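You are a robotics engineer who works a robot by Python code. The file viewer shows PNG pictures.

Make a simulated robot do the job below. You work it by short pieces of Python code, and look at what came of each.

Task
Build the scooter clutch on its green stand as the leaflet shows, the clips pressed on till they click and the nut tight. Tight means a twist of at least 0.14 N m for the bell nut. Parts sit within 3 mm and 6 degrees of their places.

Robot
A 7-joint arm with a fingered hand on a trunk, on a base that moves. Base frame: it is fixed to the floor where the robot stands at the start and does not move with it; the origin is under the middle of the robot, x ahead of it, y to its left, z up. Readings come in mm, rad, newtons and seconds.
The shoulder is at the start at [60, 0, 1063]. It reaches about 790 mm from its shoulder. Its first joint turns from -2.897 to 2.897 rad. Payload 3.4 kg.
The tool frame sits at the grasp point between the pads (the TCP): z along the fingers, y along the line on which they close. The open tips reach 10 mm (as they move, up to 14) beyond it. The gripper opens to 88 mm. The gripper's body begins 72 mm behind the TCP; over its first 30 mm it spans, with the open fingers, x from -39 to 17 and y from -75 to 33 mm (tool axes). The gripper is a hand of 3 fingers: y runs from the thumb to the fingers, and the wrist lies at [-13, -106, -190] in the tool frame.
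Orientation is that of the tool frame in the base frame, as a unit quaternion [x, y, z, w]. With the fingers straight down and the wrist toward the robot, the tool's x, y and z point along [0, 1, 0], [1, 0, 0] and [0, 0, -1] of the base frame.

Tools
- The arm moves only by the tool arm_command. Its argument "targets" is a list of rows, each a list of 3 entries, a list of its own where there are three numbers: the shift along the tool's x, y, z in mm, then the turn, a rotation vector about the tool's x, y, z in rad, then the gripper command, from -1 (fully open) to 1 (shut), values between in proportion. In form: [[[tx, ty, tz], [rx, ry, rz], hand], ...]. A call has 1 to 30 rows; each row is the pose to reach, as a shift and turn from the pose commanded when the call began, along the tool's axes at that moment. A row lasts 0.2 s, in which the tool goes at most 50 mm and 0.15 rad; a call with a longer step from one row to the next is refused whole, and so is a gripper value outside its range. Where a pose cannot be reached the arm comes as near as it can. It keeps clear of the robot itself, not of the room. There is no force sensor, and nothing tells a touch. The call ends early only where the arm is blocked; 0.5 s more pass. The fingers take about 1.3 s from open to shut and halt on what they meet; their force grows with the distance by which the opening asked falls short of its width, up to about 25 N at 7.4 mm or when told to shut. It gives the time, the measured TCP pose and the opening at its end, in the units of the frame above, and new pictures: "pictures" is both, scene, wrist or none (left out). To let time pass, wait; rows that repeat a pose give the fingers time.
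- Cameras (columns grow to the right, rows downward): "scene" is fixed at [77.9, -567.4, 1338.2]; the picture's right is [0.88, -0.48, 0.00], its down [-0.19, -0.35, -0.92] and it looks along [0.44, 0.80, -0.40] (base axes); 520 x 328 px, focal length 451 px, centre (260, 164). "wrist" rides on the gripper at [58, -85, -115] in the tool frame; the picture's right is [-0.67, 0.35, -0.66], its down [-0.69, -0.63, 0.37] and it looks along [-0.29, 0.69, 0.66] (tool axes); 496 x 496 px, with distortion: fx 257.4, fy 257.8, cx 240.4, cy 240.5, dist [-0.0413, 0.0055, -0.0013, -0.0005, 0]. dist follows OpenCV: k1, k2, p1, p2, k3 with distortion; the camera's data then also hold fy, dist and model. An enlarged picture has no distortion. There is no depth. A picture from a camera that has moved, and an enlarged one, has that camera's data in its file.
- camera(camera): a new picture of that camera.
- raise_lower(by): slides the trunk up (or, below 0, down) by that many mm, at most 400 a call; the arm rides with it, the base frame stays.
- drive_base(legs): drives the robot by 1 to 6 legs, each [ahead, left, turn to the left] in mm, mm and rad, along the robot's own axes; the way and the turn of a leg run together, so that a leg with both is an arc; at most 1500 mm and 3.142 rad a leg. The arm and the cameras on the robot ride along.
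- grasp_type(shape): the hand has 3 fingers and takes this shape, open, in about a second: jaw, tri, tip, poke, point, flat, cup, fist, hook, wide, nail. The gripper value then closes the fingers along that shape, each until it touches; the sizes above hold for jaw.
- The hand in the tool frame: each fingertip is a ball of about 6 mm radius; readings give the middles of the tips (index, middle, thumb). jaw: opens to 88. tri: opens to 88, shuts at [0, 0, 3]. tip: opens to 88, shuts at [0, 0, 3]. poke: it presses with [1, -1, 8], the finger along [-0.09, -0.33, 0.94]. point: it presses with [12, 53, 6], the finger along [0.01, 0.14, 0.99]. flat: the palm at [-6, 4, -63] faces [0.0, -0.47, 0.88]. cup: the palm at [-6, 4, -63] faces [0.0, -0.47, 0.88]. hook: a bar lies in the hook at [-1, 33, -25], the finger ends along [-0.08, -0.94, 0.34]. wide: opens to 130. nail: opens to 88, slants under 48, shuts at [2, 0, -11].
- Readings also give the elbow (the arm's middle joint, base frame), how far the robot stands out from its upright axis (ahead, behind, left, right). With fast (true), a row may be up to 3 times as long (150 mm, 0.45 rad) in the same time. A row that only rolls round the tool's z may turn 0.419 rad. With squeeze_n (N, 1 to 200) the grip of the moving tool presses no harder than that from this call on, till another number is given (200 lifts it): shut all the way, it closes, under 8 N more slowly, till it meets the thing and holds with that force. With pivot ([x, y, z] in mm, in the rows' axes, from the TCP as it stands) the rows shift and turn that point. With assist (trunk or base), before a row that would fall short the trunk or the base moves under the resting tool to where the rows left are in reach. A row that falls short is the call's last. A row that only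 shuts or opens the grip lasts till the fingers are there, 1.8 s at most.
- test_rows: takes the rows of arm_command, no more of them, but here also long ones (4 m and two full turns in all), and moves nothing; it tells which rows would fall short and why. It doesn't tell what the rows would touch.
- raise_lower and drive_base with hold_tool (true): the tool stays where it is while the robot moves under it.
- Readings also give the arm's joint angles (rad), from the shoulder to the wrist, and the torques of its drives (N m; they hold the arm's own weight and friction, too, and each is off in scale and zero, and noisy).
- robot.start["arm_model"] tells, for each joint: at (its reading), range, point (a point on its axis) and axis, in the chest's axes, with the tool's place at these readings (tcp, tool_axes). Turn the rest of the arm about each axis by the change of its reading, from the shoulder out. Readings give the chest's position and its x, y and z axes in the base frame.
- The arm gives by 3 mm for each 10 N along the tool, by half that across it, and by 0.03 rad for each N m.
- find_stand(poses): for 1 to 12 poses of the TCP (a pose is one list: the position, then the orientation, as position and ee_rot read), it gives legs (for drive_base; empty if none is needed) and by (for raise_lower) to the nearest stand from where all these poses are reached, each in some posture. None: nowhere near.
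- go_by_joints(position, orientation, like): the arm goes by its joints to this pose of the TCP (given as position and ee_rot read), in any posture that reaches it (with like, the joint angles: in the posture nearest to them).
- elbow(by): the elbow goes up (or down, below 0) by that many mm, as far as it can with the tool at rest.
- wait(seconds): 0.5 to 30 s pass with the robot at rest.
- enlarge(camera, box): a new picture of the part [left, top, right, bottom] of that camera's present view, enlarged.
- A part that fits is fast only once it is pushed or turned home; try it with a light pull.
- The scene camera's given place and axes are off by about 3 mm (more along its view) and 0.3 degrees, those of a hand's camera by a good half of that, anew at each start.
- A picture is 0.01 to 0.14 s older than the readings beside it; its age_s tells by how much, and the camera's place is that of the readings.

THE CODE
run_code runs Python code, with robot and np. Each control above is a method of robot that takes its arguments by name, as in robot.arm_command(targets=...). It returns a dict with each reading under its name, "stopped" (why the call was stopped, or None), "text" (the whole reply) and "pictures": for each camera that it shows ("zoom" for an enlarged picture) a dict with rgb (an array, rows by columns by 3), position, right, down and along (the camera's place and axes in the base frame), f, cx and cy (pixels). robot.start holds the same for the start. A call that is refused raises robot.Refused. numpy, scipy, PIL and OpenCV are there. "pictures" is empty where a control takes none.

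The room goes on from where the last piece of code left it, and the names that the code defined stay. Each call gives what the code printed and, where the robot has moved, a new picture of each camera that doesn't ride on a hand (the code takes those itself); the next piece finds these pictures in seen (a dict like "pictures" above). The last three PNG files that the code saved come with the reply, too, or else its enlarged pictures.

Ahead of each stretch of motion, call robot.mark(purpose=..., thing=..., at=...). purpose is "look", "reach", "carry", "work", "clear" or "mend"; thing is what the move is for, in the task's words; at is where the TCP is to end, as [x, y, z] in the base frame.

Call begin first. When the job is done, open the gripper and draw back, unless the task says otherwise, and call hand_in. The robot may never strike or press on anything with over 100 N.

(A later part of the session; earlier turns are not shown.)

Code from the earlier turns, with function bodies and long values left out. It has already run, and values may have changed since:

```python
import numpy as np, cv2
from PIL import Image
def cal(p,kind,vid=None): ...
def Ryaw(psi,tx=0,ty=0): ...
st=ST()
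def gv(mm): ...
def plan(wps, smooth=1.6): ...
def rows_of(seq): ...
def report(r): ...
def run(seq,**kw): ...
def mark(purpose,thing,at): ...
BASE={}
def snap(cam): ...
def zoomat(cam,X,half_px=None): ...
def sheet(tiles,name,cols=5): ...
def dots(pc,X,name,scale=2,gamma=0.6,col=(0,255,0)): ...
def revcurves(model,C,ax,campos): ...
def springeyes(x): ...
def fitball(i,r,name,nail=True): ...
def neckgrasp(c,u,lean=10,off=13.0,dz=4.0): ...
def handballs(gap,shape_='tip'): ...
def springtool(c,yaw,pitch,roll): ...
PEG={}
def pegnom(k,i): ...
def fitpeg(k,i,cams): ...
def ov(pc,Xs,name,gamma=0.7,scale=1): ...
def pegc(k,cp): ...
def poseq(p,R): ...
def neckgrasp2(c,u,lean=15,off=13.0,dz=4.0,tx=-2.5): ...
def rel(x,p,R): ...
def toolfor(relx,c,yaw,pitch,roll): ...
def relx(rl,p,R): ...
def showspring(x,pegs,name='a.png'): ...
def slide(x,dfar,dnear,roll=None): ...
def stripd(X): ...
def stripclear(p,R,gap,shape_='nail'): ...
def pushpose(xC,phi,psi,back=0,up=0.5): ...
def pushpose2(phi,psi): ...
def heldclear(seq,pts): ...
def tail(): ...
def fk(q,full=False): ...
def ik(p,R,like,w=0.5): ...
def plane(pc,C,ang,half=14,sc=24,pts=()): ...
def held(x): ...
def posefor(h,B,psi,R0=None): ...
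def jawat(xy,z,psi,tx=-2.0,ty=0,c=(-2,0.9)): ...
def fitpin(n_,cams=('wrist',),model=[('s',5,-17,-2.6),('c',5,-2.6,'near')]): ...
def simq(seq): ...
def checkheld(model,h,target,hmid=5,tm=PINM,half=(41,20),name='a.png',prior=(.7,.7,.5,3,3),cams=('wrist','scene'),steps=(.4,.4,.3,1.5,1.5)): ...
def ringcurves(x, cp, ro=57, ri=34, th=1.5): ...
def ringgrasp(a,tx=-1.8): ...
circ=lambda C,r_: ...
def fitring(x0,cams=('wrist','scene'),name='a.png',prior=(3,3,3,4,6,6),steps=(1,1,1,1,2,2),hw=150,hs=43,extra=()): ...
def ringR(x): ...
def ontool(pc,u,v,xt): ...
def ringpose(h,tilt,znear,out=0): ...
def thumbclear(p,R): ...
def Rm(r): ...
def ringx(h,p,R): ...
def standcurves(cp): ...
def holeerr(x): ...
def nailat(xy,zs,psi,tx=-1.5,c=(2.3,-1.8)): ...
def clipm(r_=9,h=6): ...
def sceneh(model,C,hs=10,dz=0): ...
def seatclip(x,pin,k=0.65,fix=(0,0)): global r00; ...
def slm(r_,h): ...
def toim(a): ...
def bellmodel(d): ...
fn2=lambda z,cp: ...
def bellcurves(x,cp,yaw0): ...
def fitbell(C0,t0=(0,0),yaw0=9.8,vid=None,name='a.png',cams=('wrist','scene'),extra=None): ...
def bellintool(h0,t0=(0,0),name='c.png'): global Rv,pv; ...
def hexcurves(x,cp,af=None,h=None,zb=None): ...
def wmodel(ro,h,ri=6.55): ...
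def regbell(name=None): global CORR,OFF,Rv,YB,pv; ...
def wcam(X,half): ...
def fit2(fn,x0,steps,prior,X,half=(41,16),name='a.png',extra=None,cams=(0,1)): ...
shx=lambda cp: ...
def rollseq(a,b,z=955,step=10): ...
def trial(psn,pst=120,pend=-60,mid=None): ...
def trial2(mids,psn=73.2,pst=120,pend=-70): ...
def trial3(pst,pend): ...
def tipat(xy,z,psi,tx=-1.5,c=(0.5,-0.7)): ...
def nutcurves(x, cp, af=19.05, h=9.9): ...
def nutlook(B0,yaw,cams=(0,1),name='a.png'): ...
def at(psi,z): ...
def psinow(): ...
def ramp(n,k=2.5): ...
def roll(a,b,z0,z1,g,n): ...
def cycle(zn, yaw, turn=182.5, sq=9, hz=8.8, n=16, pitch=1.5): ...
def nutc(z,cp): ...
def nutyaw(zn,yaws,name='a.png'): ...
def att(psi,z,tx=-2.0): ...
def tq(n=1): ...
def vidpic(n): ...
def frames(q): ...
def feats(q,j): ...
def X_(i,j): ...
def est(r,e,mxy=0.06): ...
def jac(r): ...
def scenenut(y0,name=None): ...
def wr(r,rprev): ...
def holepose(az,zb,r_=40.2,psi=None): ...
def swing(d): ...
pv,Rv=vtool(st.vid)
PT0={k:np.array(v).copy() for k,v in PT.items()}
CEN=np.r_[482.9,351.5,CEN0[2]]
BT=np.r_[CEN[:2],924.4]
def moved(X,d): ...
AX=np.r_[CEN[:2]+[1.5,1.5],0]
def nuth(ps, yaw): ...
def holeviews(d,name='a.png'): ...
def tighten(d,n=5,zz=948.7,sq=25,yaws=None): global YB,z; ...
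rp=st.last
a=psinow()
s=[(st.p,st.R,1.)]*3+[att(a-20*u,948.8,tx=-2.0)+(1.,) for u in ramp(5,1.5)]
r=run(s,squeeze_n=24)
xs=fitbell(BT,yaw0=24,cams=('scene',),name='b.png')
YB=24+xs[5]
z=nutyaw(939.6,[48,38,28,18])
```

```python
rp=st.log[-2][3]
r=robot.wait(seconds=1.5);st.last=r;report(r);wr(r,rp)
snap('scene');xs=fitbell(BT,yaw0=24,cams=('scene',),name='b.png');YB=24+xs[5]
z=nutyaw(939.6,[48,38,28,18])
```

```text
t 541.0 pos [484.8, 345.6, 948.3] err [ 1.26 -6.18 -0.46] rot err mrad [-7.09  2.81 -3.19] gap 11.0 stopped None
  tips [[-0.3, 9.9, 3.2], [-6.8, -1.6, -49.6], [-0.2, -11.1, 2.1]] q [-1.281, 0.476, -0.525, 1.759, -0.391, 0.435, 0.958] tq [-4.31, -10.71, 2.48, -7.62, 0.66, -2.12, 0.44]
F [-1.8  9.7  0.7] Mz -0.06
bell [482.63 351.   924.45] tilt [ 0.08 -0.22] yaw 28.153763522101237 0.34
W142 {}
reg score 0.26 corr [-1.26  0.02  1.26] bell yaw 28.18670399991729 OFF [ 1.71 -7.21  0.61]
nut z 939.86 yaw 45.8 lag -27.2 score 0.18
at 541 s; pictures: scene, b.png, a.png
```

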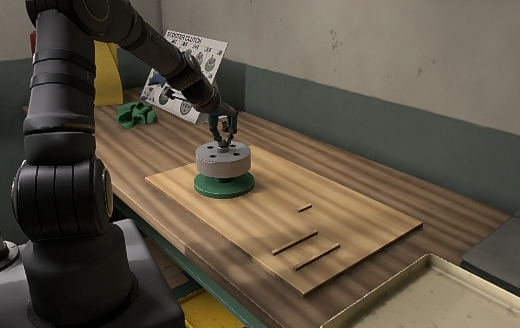

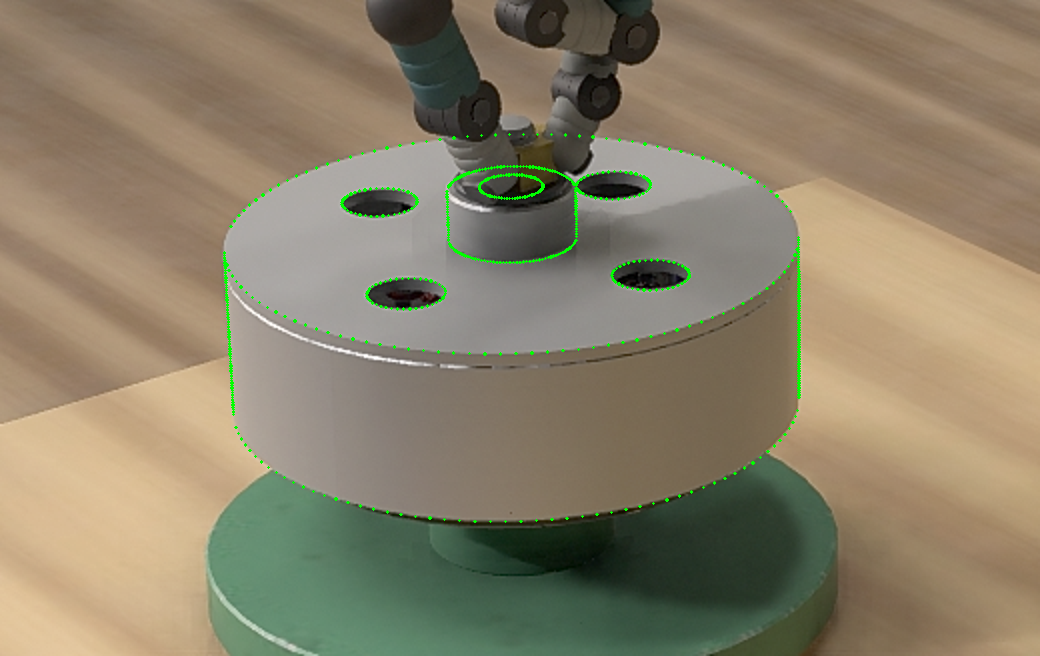

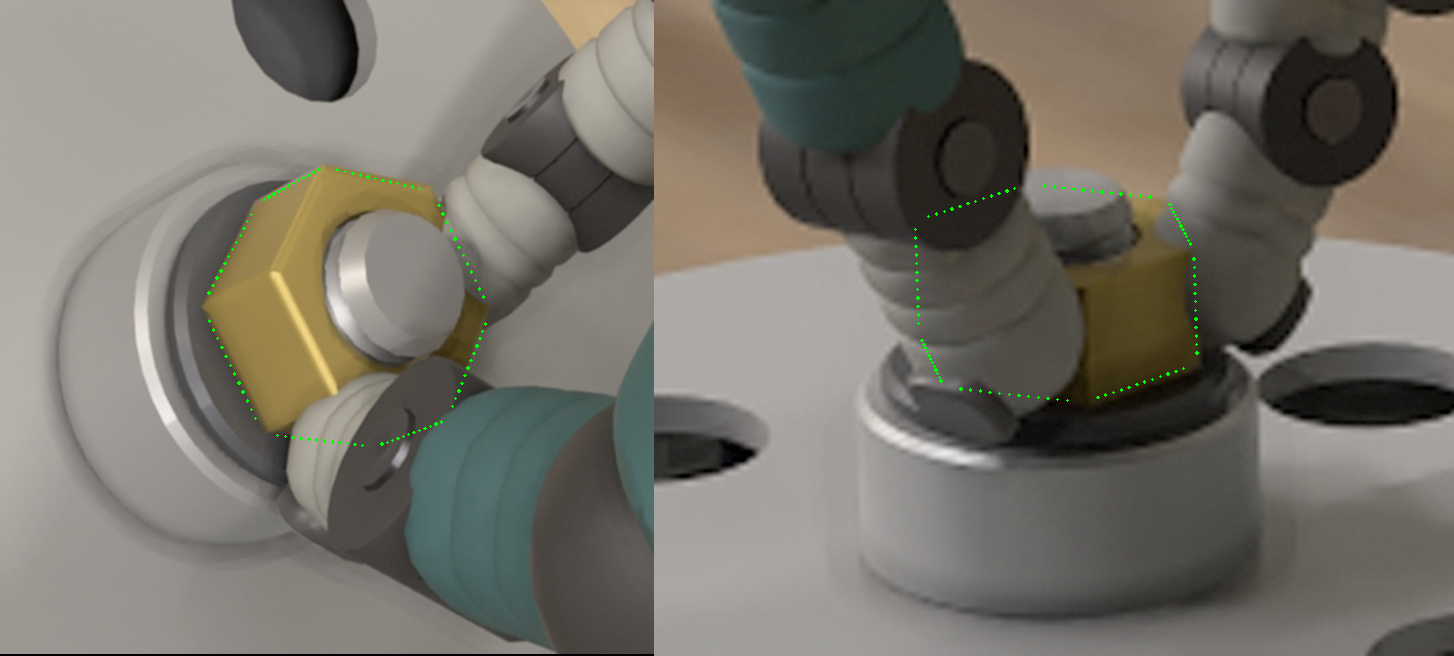

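```python
rp=st.last;a=psinow()
s=[(st.p,st.R,gv(36))]+[att(a+(41-a)*u,948.6,tx=-2.0)+(g,) for u,g in((0.25,gv(36)),(0.52,gv(36)),(0.8,gv(34)),(1,gv(28)))]
s+=[s[-1][:2]+(1.,)]*3+[att(41-17*u,948.6,tx=-2.0)+(1.,) for u in (0.2,0.42,0.6,0.74,0.85,0.93,0.98,1,1,1)]
mark('work','bell nut',s[-1][0])
r=run(s,squeeze_n=25);wr(r,rp)
snap('scene');xs=fitbell(BT,yaw0=24,cams=('scene',),name='b.png');YB=24+xs[5]
z=nutyaw(939.6,[48,38,28,18])
```

```text
t 546.7 pos [483.1, 351.0, 949.7] err [-0.69 -0.64  1.14] rot err mrad [-1.75 -0.19  8.61] gap 14.8 stopped None
  tips [[0.9, 14.0, 3.5], [-6.8, -1.6, -49.6], [-4.2, -11.9, 1.2]] q [-1.105, 0.421, -0.354, 1.798, -0.326, 0.33, 0.674] tq [2.05, -9.86, -2.94, -4.05, -0.32, 0.35, 0.06]
F [ 0.7 -4.6  1.3] Mz -0.19
bell [482.33 350.42 924.73] tilt [ 0.09 -0.21] yaw 28.204652613808072 0.35
W143 {}
reg score 0.26 corr [-0.04  1.09  0.98] bell yaw 28.238652554478758 OFF [-0.75 -0.52  1.06]
nut z 940.03 yaw 45.8 lag 21.8 score 0.22
at 547 s; pictures: scene, b.png, a.png
```

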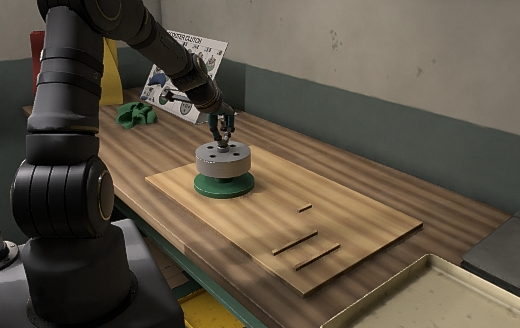

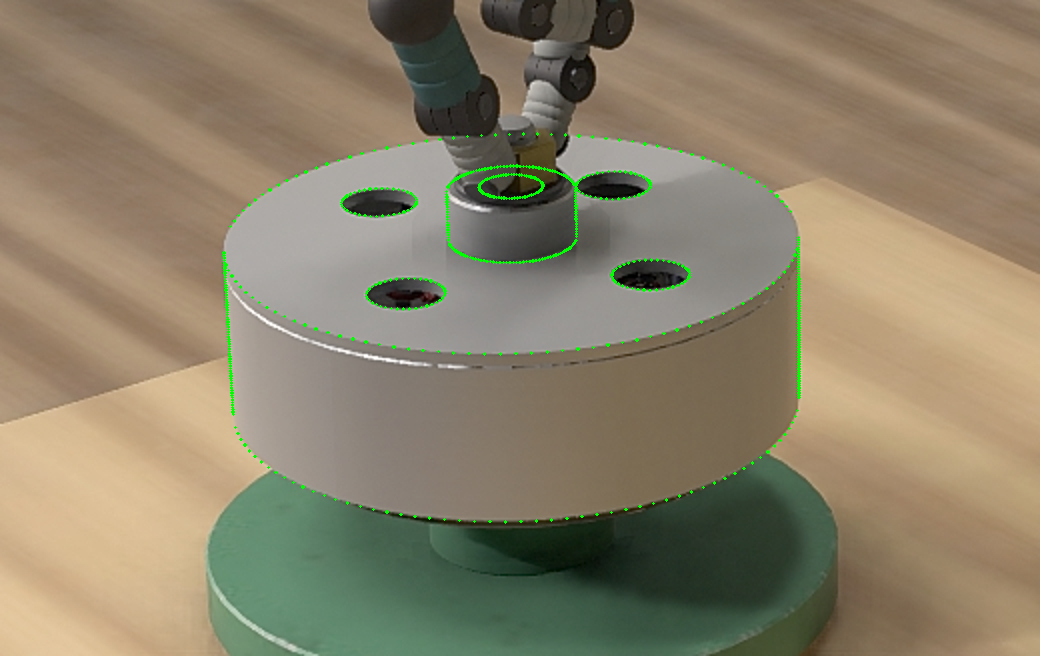

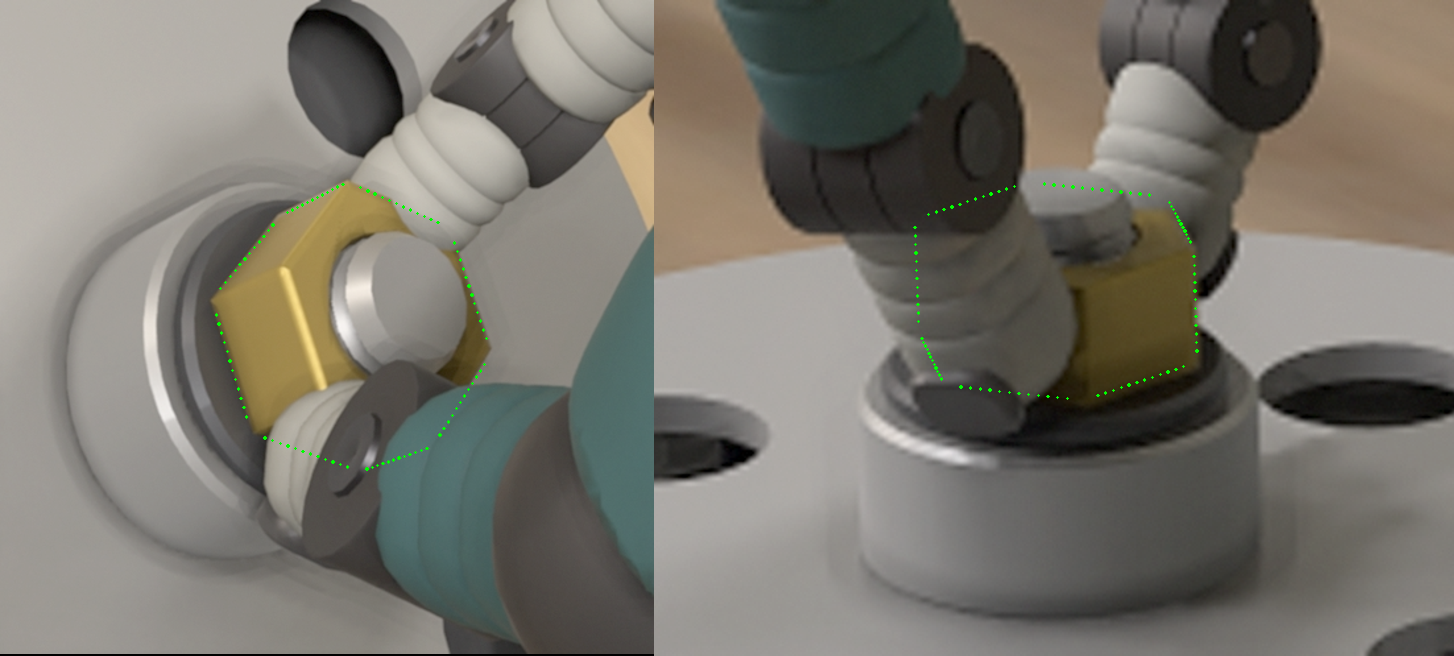

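```python
rp=st.log[-2][3]
r=run([att(psinow()-1.0*k,948.6,tx=-2.0)+(1.,) for k in (0.3,0.6,1,1,1)]);wr(r,rp)
snap('scene');xs=fitbell(BT,yaw0=24,cams=('scene',),name='b.png');YB=24+xs[5]
z=nutyaw(939.6,[48,38,28,18])
```

```text
t 548.0 pos [483.2, 350.9, 949.6] err [-0.57 -0.75  1.04] rot err mrad [-3.2   0.99 13.3 ] gap 14.8 stopped None
  tips [[0.9, 14.0, 3.5], [-6.8, -1.6, -49.6], [-1.9, -11.0, 0.5]] q [-1.119, 0.422, -0.37, 1.798, -0.333, 0.33, 0.695] tq [2.3, -9.39, -2.9, -3.72, -0.23, 0.41, 0.1]
F [ 0.8 -4.3  0.1] Mz -0.24
bell [482.21 350.18 924.88] tilt [ 0.06 -0.27] yaw 27.95317846082751 0.35
W144 {}
reg score 0.26 corr [ 0.08  0.11 -0.68] bell yaw 28.19913070537201 OFF [-0.74 -0.66  1.01]
nut z 939.93 yaw 45.5 lag 22.5 score 0.21
at 548 s; pictures: scene, b.png, a.png
```

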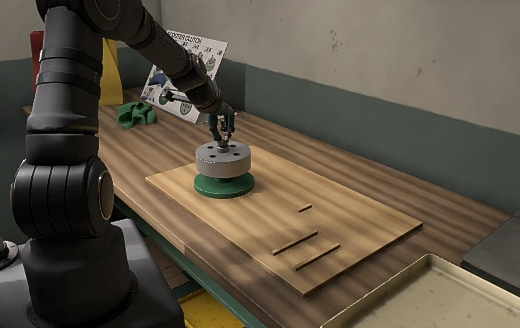

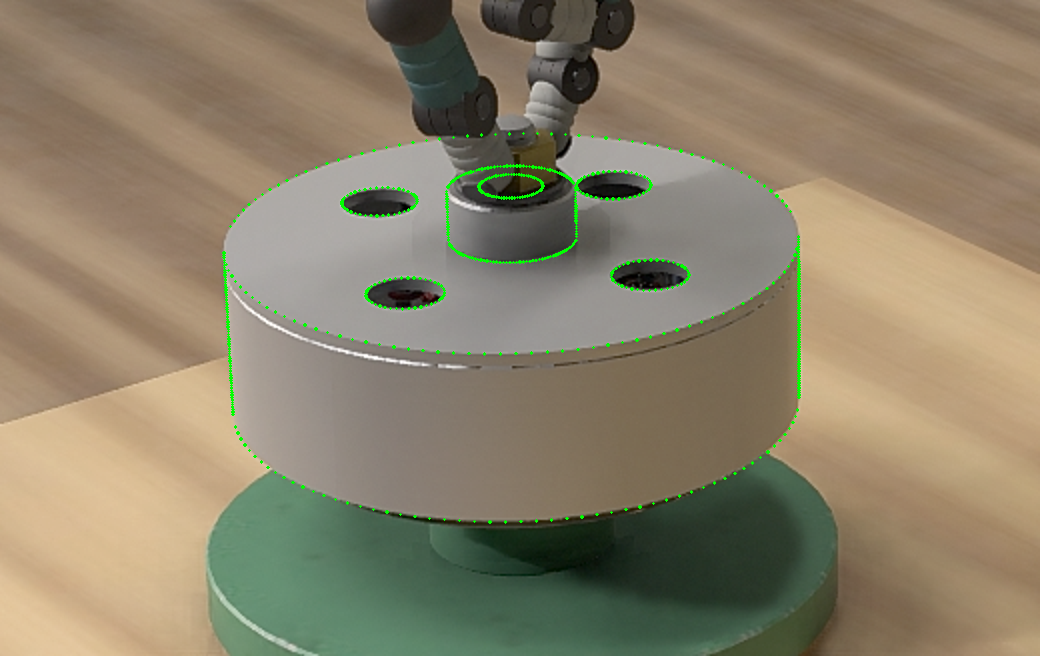

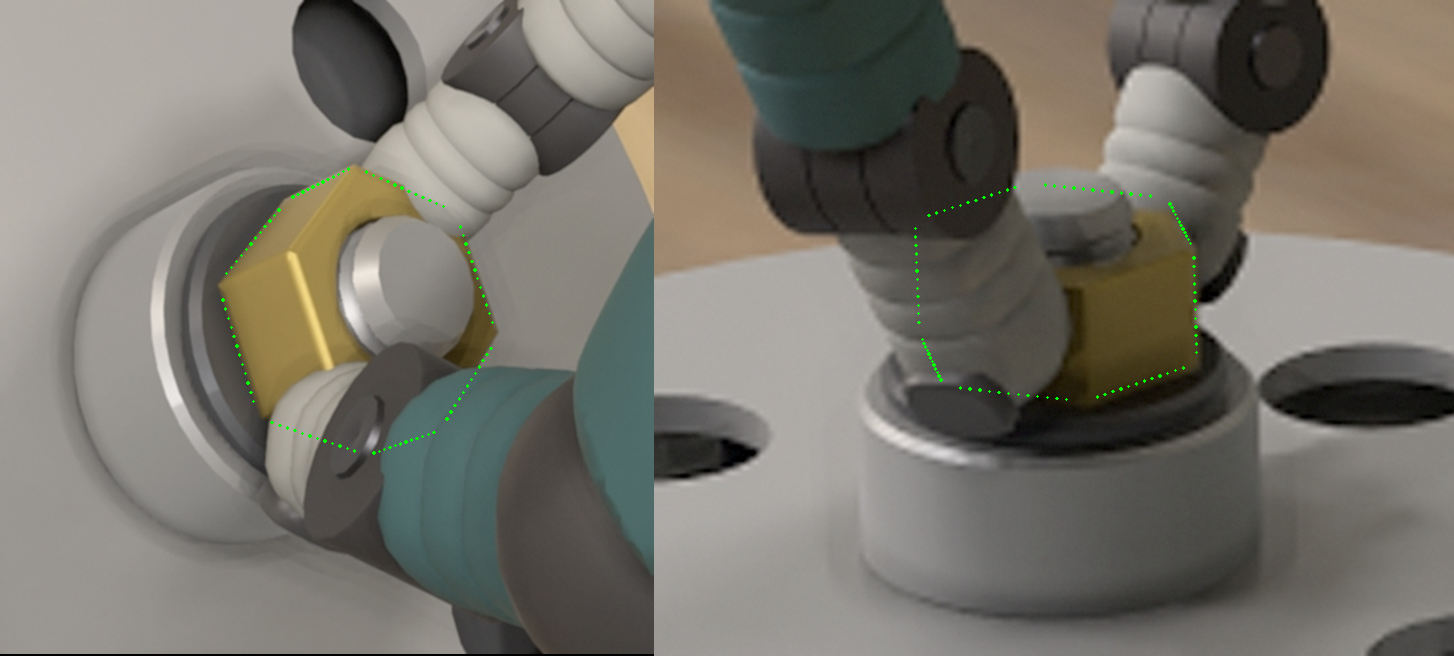

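```python
SX=[0.]
def atx(psi,sx,zz=948.6):
    p,R=att(psi,zz,tx=-2.0);return p+R[:,0]*sx,R,1.
def step(d,sx,n=4,hold=2,sq=None):
    global YB,z
    a=psinow();rp=st.log[-1][3]
    s=[atx(a-d*u,SX[0]+(sx-SX[0])*u) for u in np.arange(1,n+1)/n];s+=[s[-1]]*hold;SX[0]=sx
    mark('work','bell nut',s[-1][0])
    r=run(s,**({'squeeze_n':sq} if sq else {}));wr(r,st.log[-4][3] if d<2 else rp)
    snap('scene');xs=fitbell(BT,yaw0=YB-2,cams=('scene',),name='b.png');YB=YB-2+xs[5]
    z=nutyaw(939.6,[z[1]-k for k in(0,8,16)])
    c=Rv.T@(np.r_[CEN[:2]-[.2,.3],945]-pv)+[-0.8,1.0,0];L_=np.radians(z[1]-psinow());t=np.array([np.cos(L_),-np.sin(L_),0]);T=np.array(r['fingertips'])
    print('pads toward the leading corners (5.5): index %.1f thumb %.1f'%(-(T[0]-c)@t,(T[2]-c)@t))
step(1,2.0,n=3,hold=2,sq=200)
```

```text
t 549.1 pos [483.0, 351.2, 949.5] err [ 0.   -2.31  0.94] rot err mrad [-1.86 -4.41 14.64] gap 14.5 stopped None
  tips [[0.9, 14.0, 3.5], [-6.8, -1.6, -49.6], [-2.7, -11.6, 2.5]] q [-1.147, 0.431, -0.393, 1.791, -0.346, 0.34, 0.731] tq [-0.38, -9.18, -0.12, -4.45, 0.28, -0.26, 0.3]
F [-1.4  1.  -1. ] Mz -0.28
bell [482.4  350.74 924.67] tilt [-0.11 -0.2 ] yaw 27.867673379239957 0.35
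W145 {}
reg score 0.26 corr [ 0.79  0.74 -0.61] bell yaw 28.083906659918537 OFF [-0.01 -2.16  0.52]
nut z 939.77 yaw 45.8 lag 23.8 score 0.22
pads toward the leading corners (5.5): index 3.9 thumb 3.2
at 549 s; pictures: scene, b.png, a.png
```

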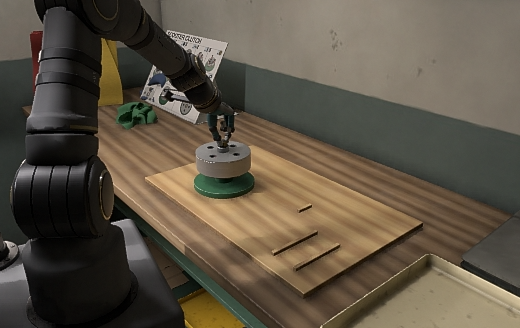

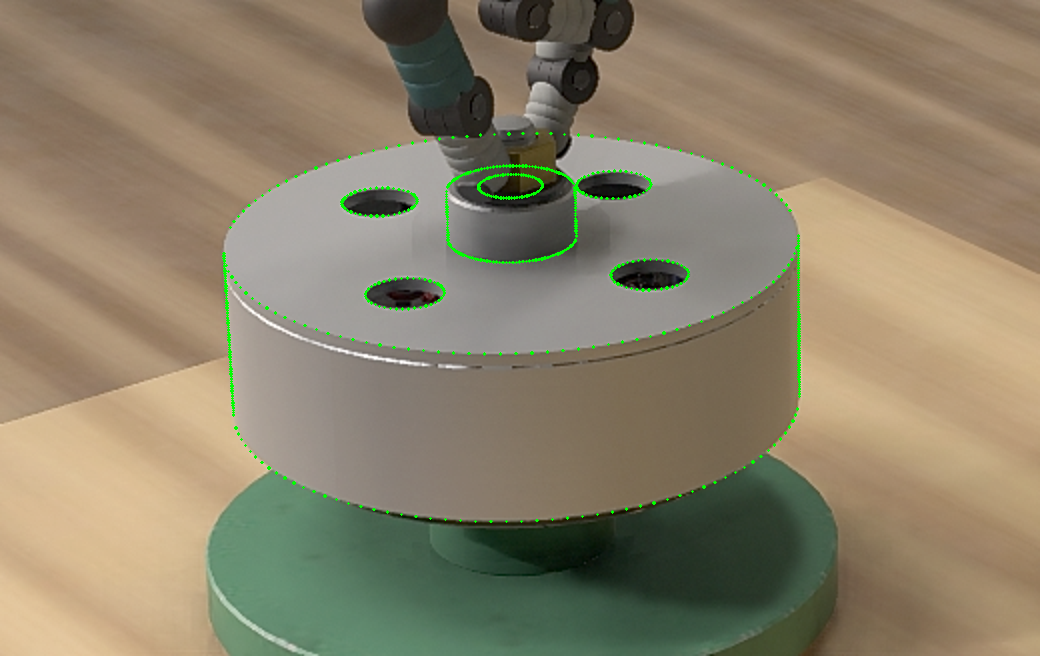

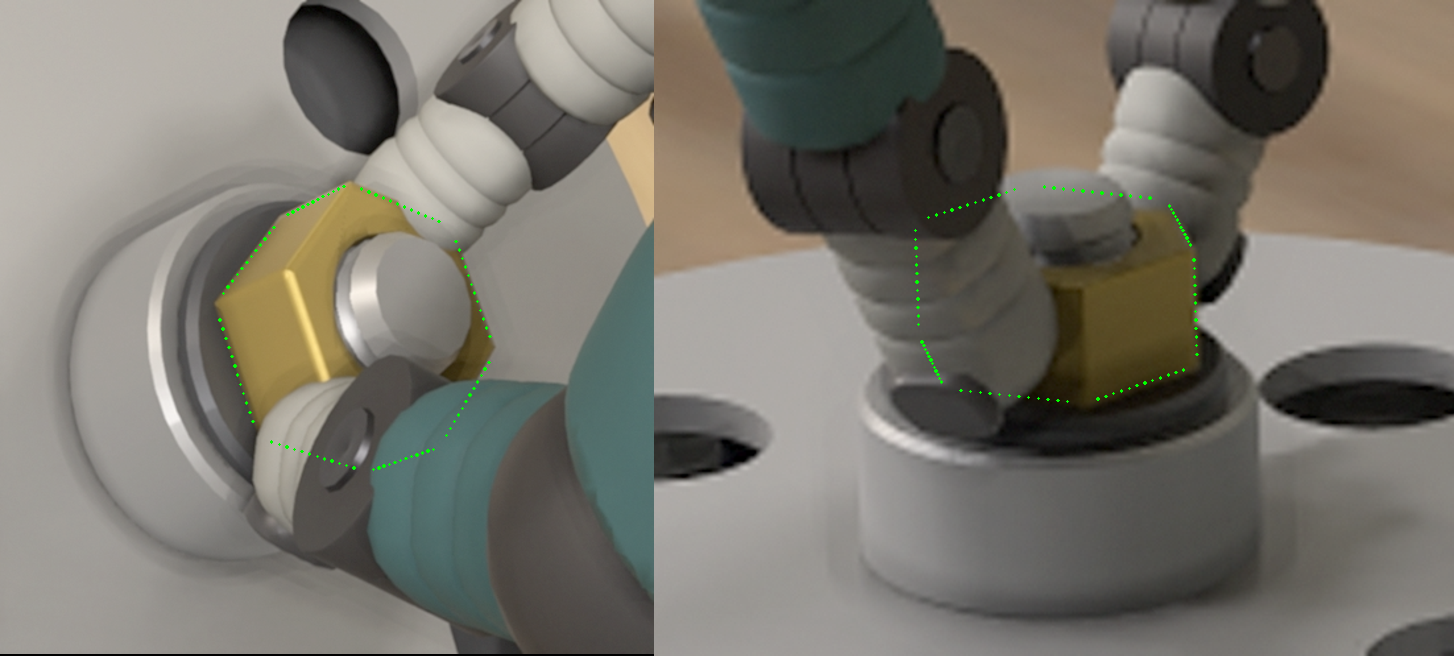

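```python
step(8,2.0,n=2,hold=0)
```

```text
t 550.1 pos [482.2, 351.1, 948.5] err [-0.88 -2.6  -0.06] rot err mrad [ 1.96  5.19 13.89] gap 14.4 stopped None
  tips [[0.9, 14.0, 3.5], [-6.8, -1.6, -49.6], [-4.2, -11.4, 1.6]] q [-1.26, 0.471, -0.497, 1.758, -0.375, 0.417, 0.918] tq [-0.09, -9.24, -1.5, -3.79, 0.12, 0.03, 0.39]
F [-0.6 -0.3 -0.8] Mz -0.42
bell [482.31 350.53 924.68] tilt [-0.14 -0.21] yaw 27.64340088921253 0.35
W146 {}
reg score 0.25 corr [0.63 0.95 0.93] bell yaw 27.570061476994283 OFF [-0.31 -2.01  1.17]
nut z 940.07 yaw 45.9 lag -28.1 score 0.22
pads toward the leading corners (5.5): index 5.2 thumb 3.9
at 550 s; pictures: scene, b.png, a.png
```

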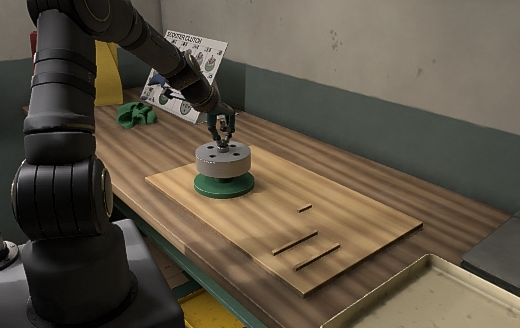

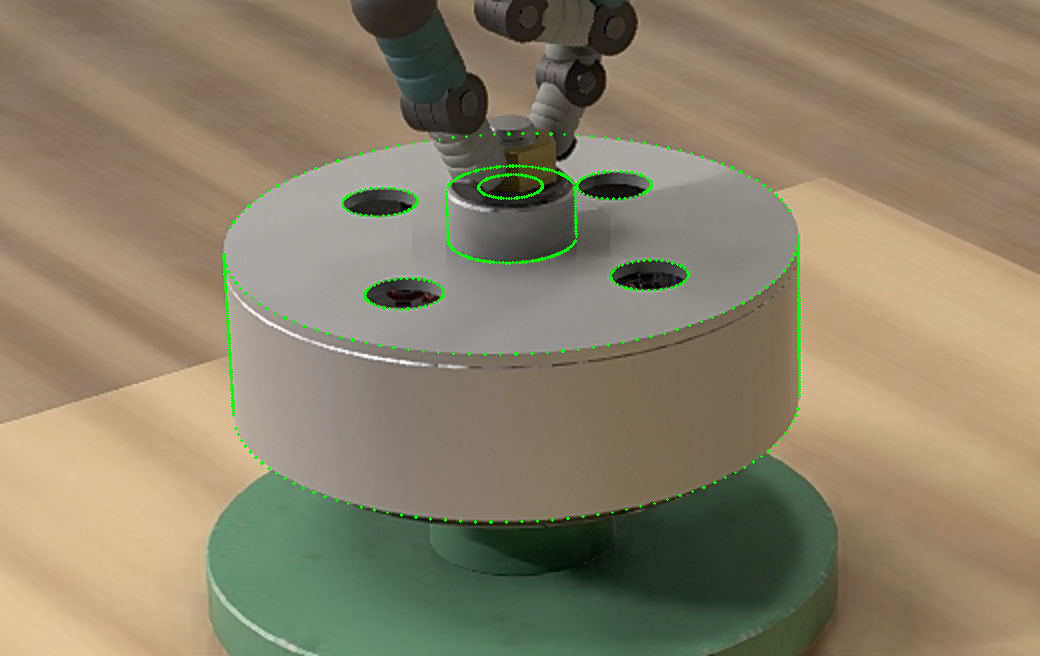

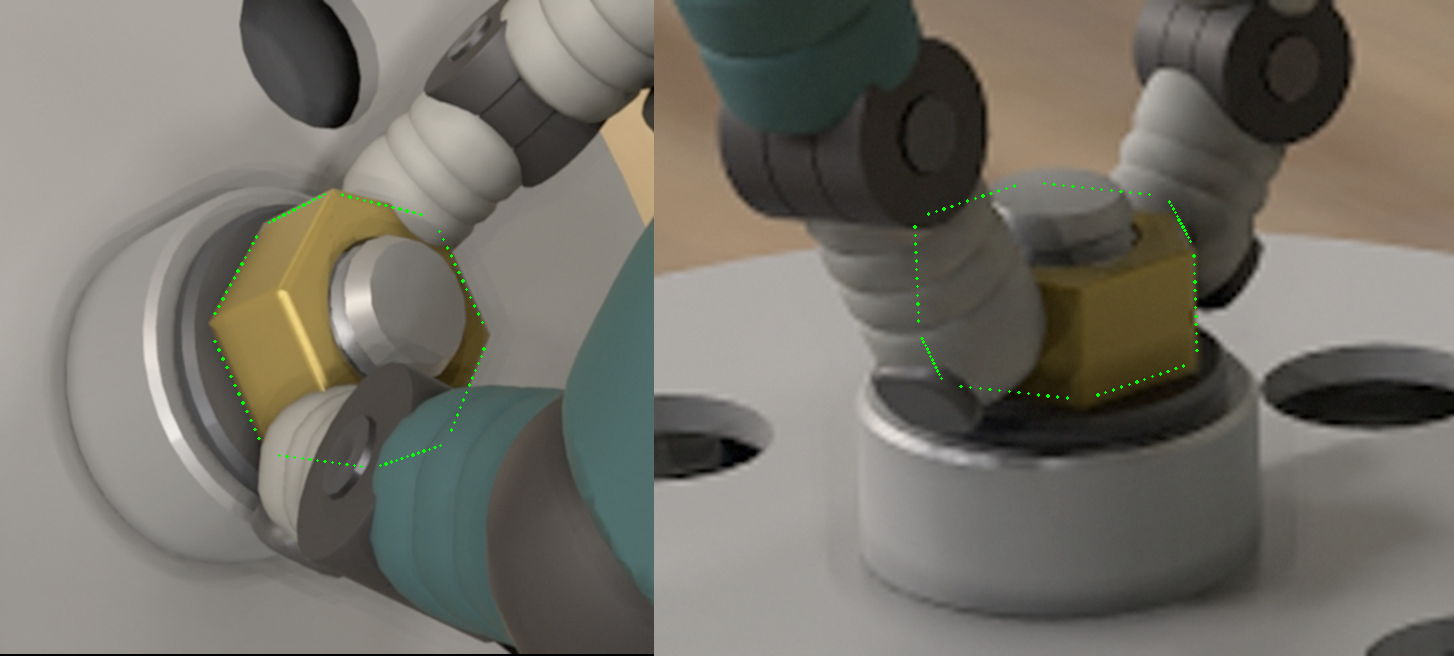

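```python
step(5,3.3,n=2,hold=1)
```

```text
t 550.9 pos [481.8, 352.4, 949.5] err [-1.15 -2.7   0.94] rot err mrad [-0.45  3.64 14.26] gap 14.4 stopped None
  tips [[0.9, 14.0, 3.5], [-6.8, -1.6, -49.6], [-4.8, -11.9, 0.5]] q [-1.318, 0.503, -0.548, 1.73, -0.387, 0.475, 1.023] tq [-1.05, -9.0, -0.83, -4.85, 0.29, -0.18, 0.45]
F [-1.5  1.5 -0.5] Mz -0.44
bell [482.19 350.28 924.83] tilt [-0.04 -0.14] yaw 27.45092517010494 0.35
W147 {}
reg score 0.25 corr [ 0.12 -0.41  0.57] bell yaw 27.500267390578124 OFF [-0.21 -2.79  1.01]
nut z 940.04 yaw 42.3 lag -26.7 score 0.21
pads toward the leading corners (5.5): index 5.0 thumb 4.4
at 551 s; pictures: scene, b.png, a.png
```

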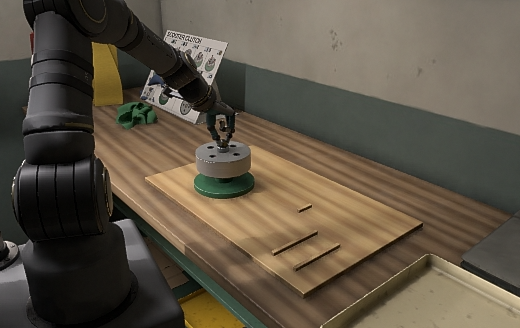

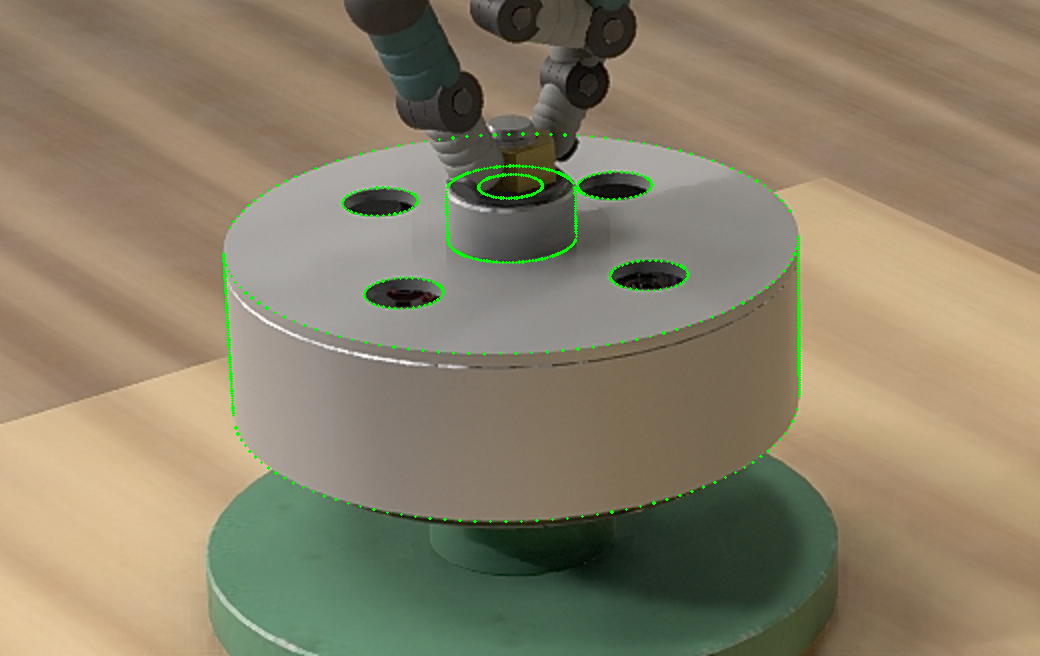

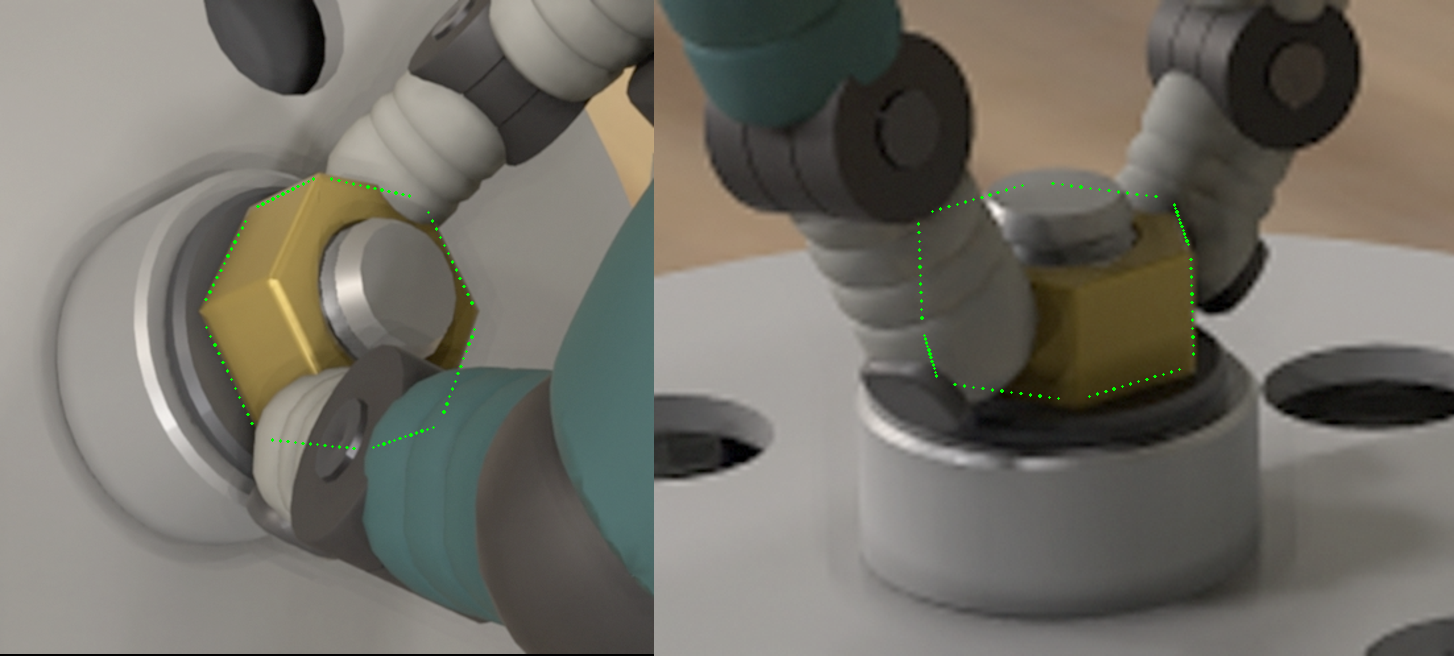

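```python
step(12,3.3,n=5,hold=0)
```

```text
t 552.5 pos [483.6, 346.7, 948.8] err [ 0.19 -8.65  0.24] rot err mrad [-6.04 -0.29 -7.13] gap 12.3 stopped None
  tips [[0.6, 9.6, 1.8], [-6.8, -1.6, -49.6], [-7.0, -7.0, 0.5]] q [-1.403, 0.583, -0.632, 1.649, -0.379, 0.637, 1.243] tq [-5.94, -11.4, 2.39, -9.04, 0.76, -2.47, 0.39]
clock: 552.5
position: [483.6, 346.7, 948.8]
ee_rot: [0.728, 0.686, 0.01, 0.015]
finger_gap: 12.3
shape: tip
fingertips: [[0.6, 9.6, 1.8], [-6.8, -1.6, -49.6], [-7.0, -7.0, 0.5]]
joint angles: [-1.403, 0.583, -0.632, 1.649, -0.379, 0.637, 1.243]
joint torques: [-5.94, -11.4, 2.39, -9.04, 0.76, -2.47, 0.39]
elbow: [153.3, 160.9, 1265.5]
joints allow a turn about the tool's z of: [1.222, -2.618]
trunk travel left (down, up): [-536.0, 54.0]
robot x, y, heading: [47.8, -1.9, -0.003]
stands out: [473.0, 261.0, 431.0, 237.0]
chest position: [44.9, 0.1, 1062.8]
chest axes: [[1.0, -0.0004, 0.0002], [0.0004, 1.0, 0.0003], [-0.0002, -0.0003, 1.0]]
F [-2.9 11.8  1.8] Mz 0.03
bell [482.16 350.09 925.01] tilt [ 0.09 -0.04] yaw 27.697426738485674 0.34
W148 {}
reg score 0.26 corr [0.04 0.2  0.17] bell yaw 27.48239948786725 OFF [ 0.89 -8.86  0.45]
nut z 939.50 yaw 42.5 lag -14.5 score 0.22
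pads toward the leading corners (5.5): index 9.8 thumb -3.3
at 552 s; pictures: scene, b.png, a.png
```

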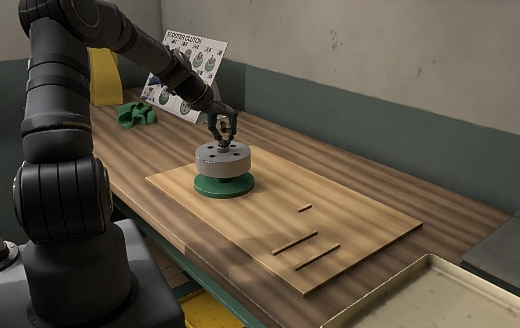

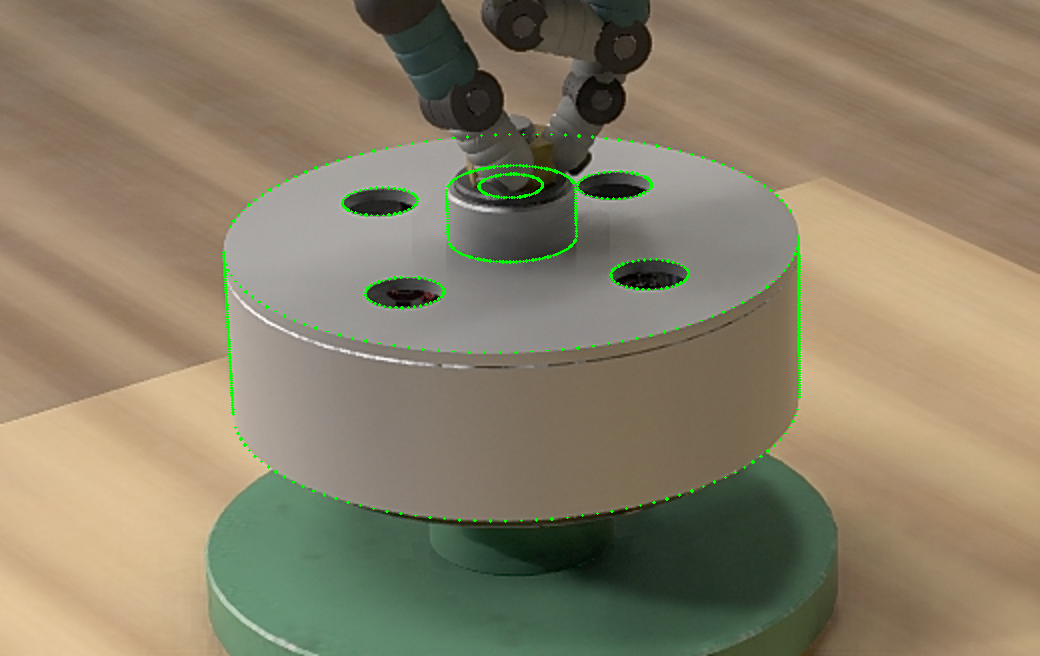

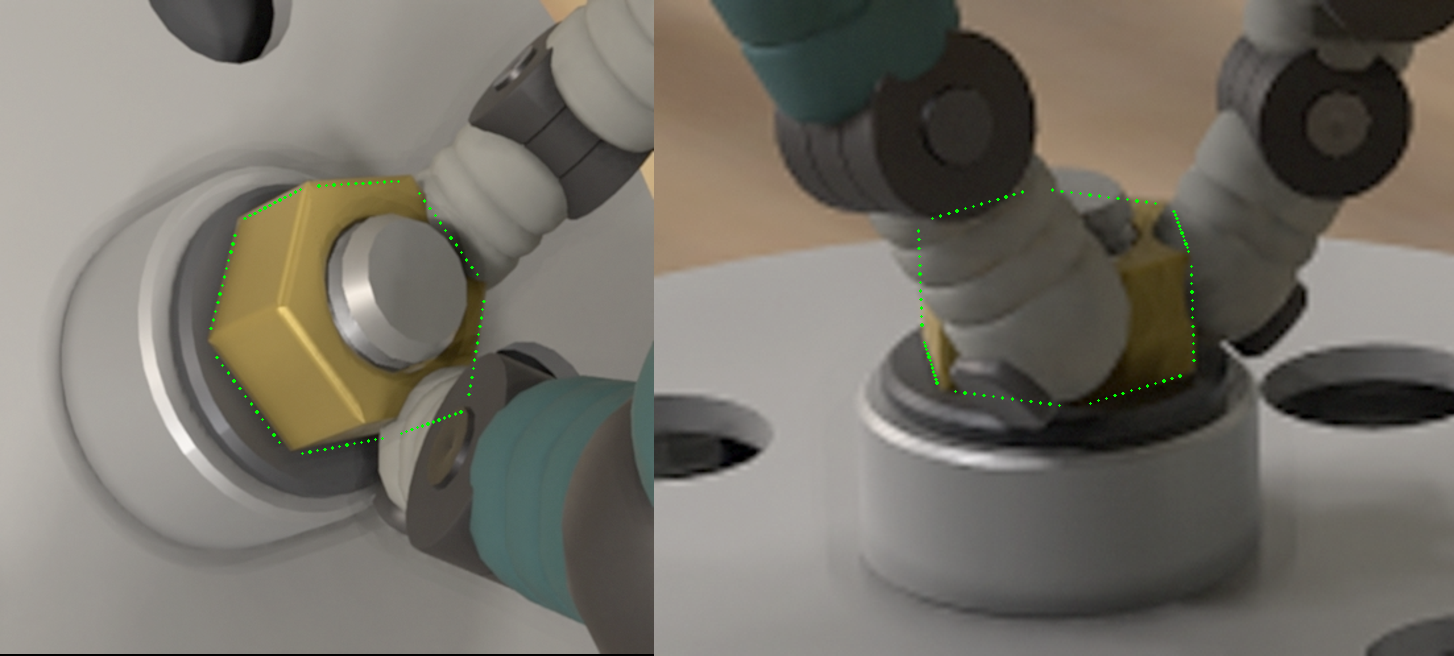

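```python
p0=st.p.copy();pc_,Rc_=att(psinow(),948.8,tx=-2.0)
pU=np.r_[AX[:2]+[-10,-10],1065]
seq=[(p0,st.R,gv(38))]+plan([dict(p=pc_+[0,0,24],v=16,g=gv(42)),dict(p=pU,R=Ryaw(0),g=-1,v=36)],smooth=1.4)
seq=[(p,R,min(g,gv(38))) for p,R,g in seq]
print(robot.test_rows(targets=rows_of(seq))['text'][:40])
mark('clear','bell nut',pU)
r=run(seq)
BT=np.r_[CEN[:2],924.4];regbell()
def holeviews(d,name='a.png'):
    T=[]
    for k in range(4):
        a=np.radians(YB+90*k);H=np.r_[CEN[:2]+39.3*np.array([np.cos(a),np.sin(a)]),924.4]
        pc=wcam(H,15);cp=np.array(pc['position'])
        X=np.concatenate([revcurves([('c',9,0,'all'),('c',2.4,0,'all')],moved(PT0[n],d),[0,0,1],cp)[0] for n in('pA','pB','pC')])
        Y=np.concatenate([revcurves([('c',1.6,0,'all')],moved(v+[0,0,9],d),[0,0,1],cp)[0] for v in PEG.values()])
        T.append(ov(pc,[(X,(255,255,0)),(Y,(0,255,255))],None,gamma=.4,scale=0.95))
    sheet(T,name)
holeviews(3.0)
Image.fromarray(BASE['wrist']['rgb']).resize((992,992)).save('w.png')
dots(cal(zoomat('scene',np.r_[482,351,885],52),'scene'),[],'c.png',scale=2.4)
zs,_=scenenut(42.5)
```

```text
every row is in reach
fingertips at the 
t 555.9 pos [474.3, 342.1, 1065.8] err [-0.1 -0.9  0.8] rot err mrad [-7.07  1.41  2.83] gap 79.2 stopped None
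  tips [[0.5, 46.3, 2.7], [-7.8, -2.4, -40.1], [0.3, -49.6, 0.8]] q [-1.363, 0.358, -0.588, 1.511, -0.349, 0.913, 1.0] tq [0.06, -8.33, -1.07, -5.15, -0.27, -0.26, 0.09]
W149 {}
reg score 0.35 corr [0.41 0.44 0.28] bell yaw 27.448739639068293 OFF [ 0.05 -0.94  1.15]
scene nut [939.56  42.99   0.06] 0.2922953013902237
at 561 s; pictures: scene, a.png, w.png, c.png
```

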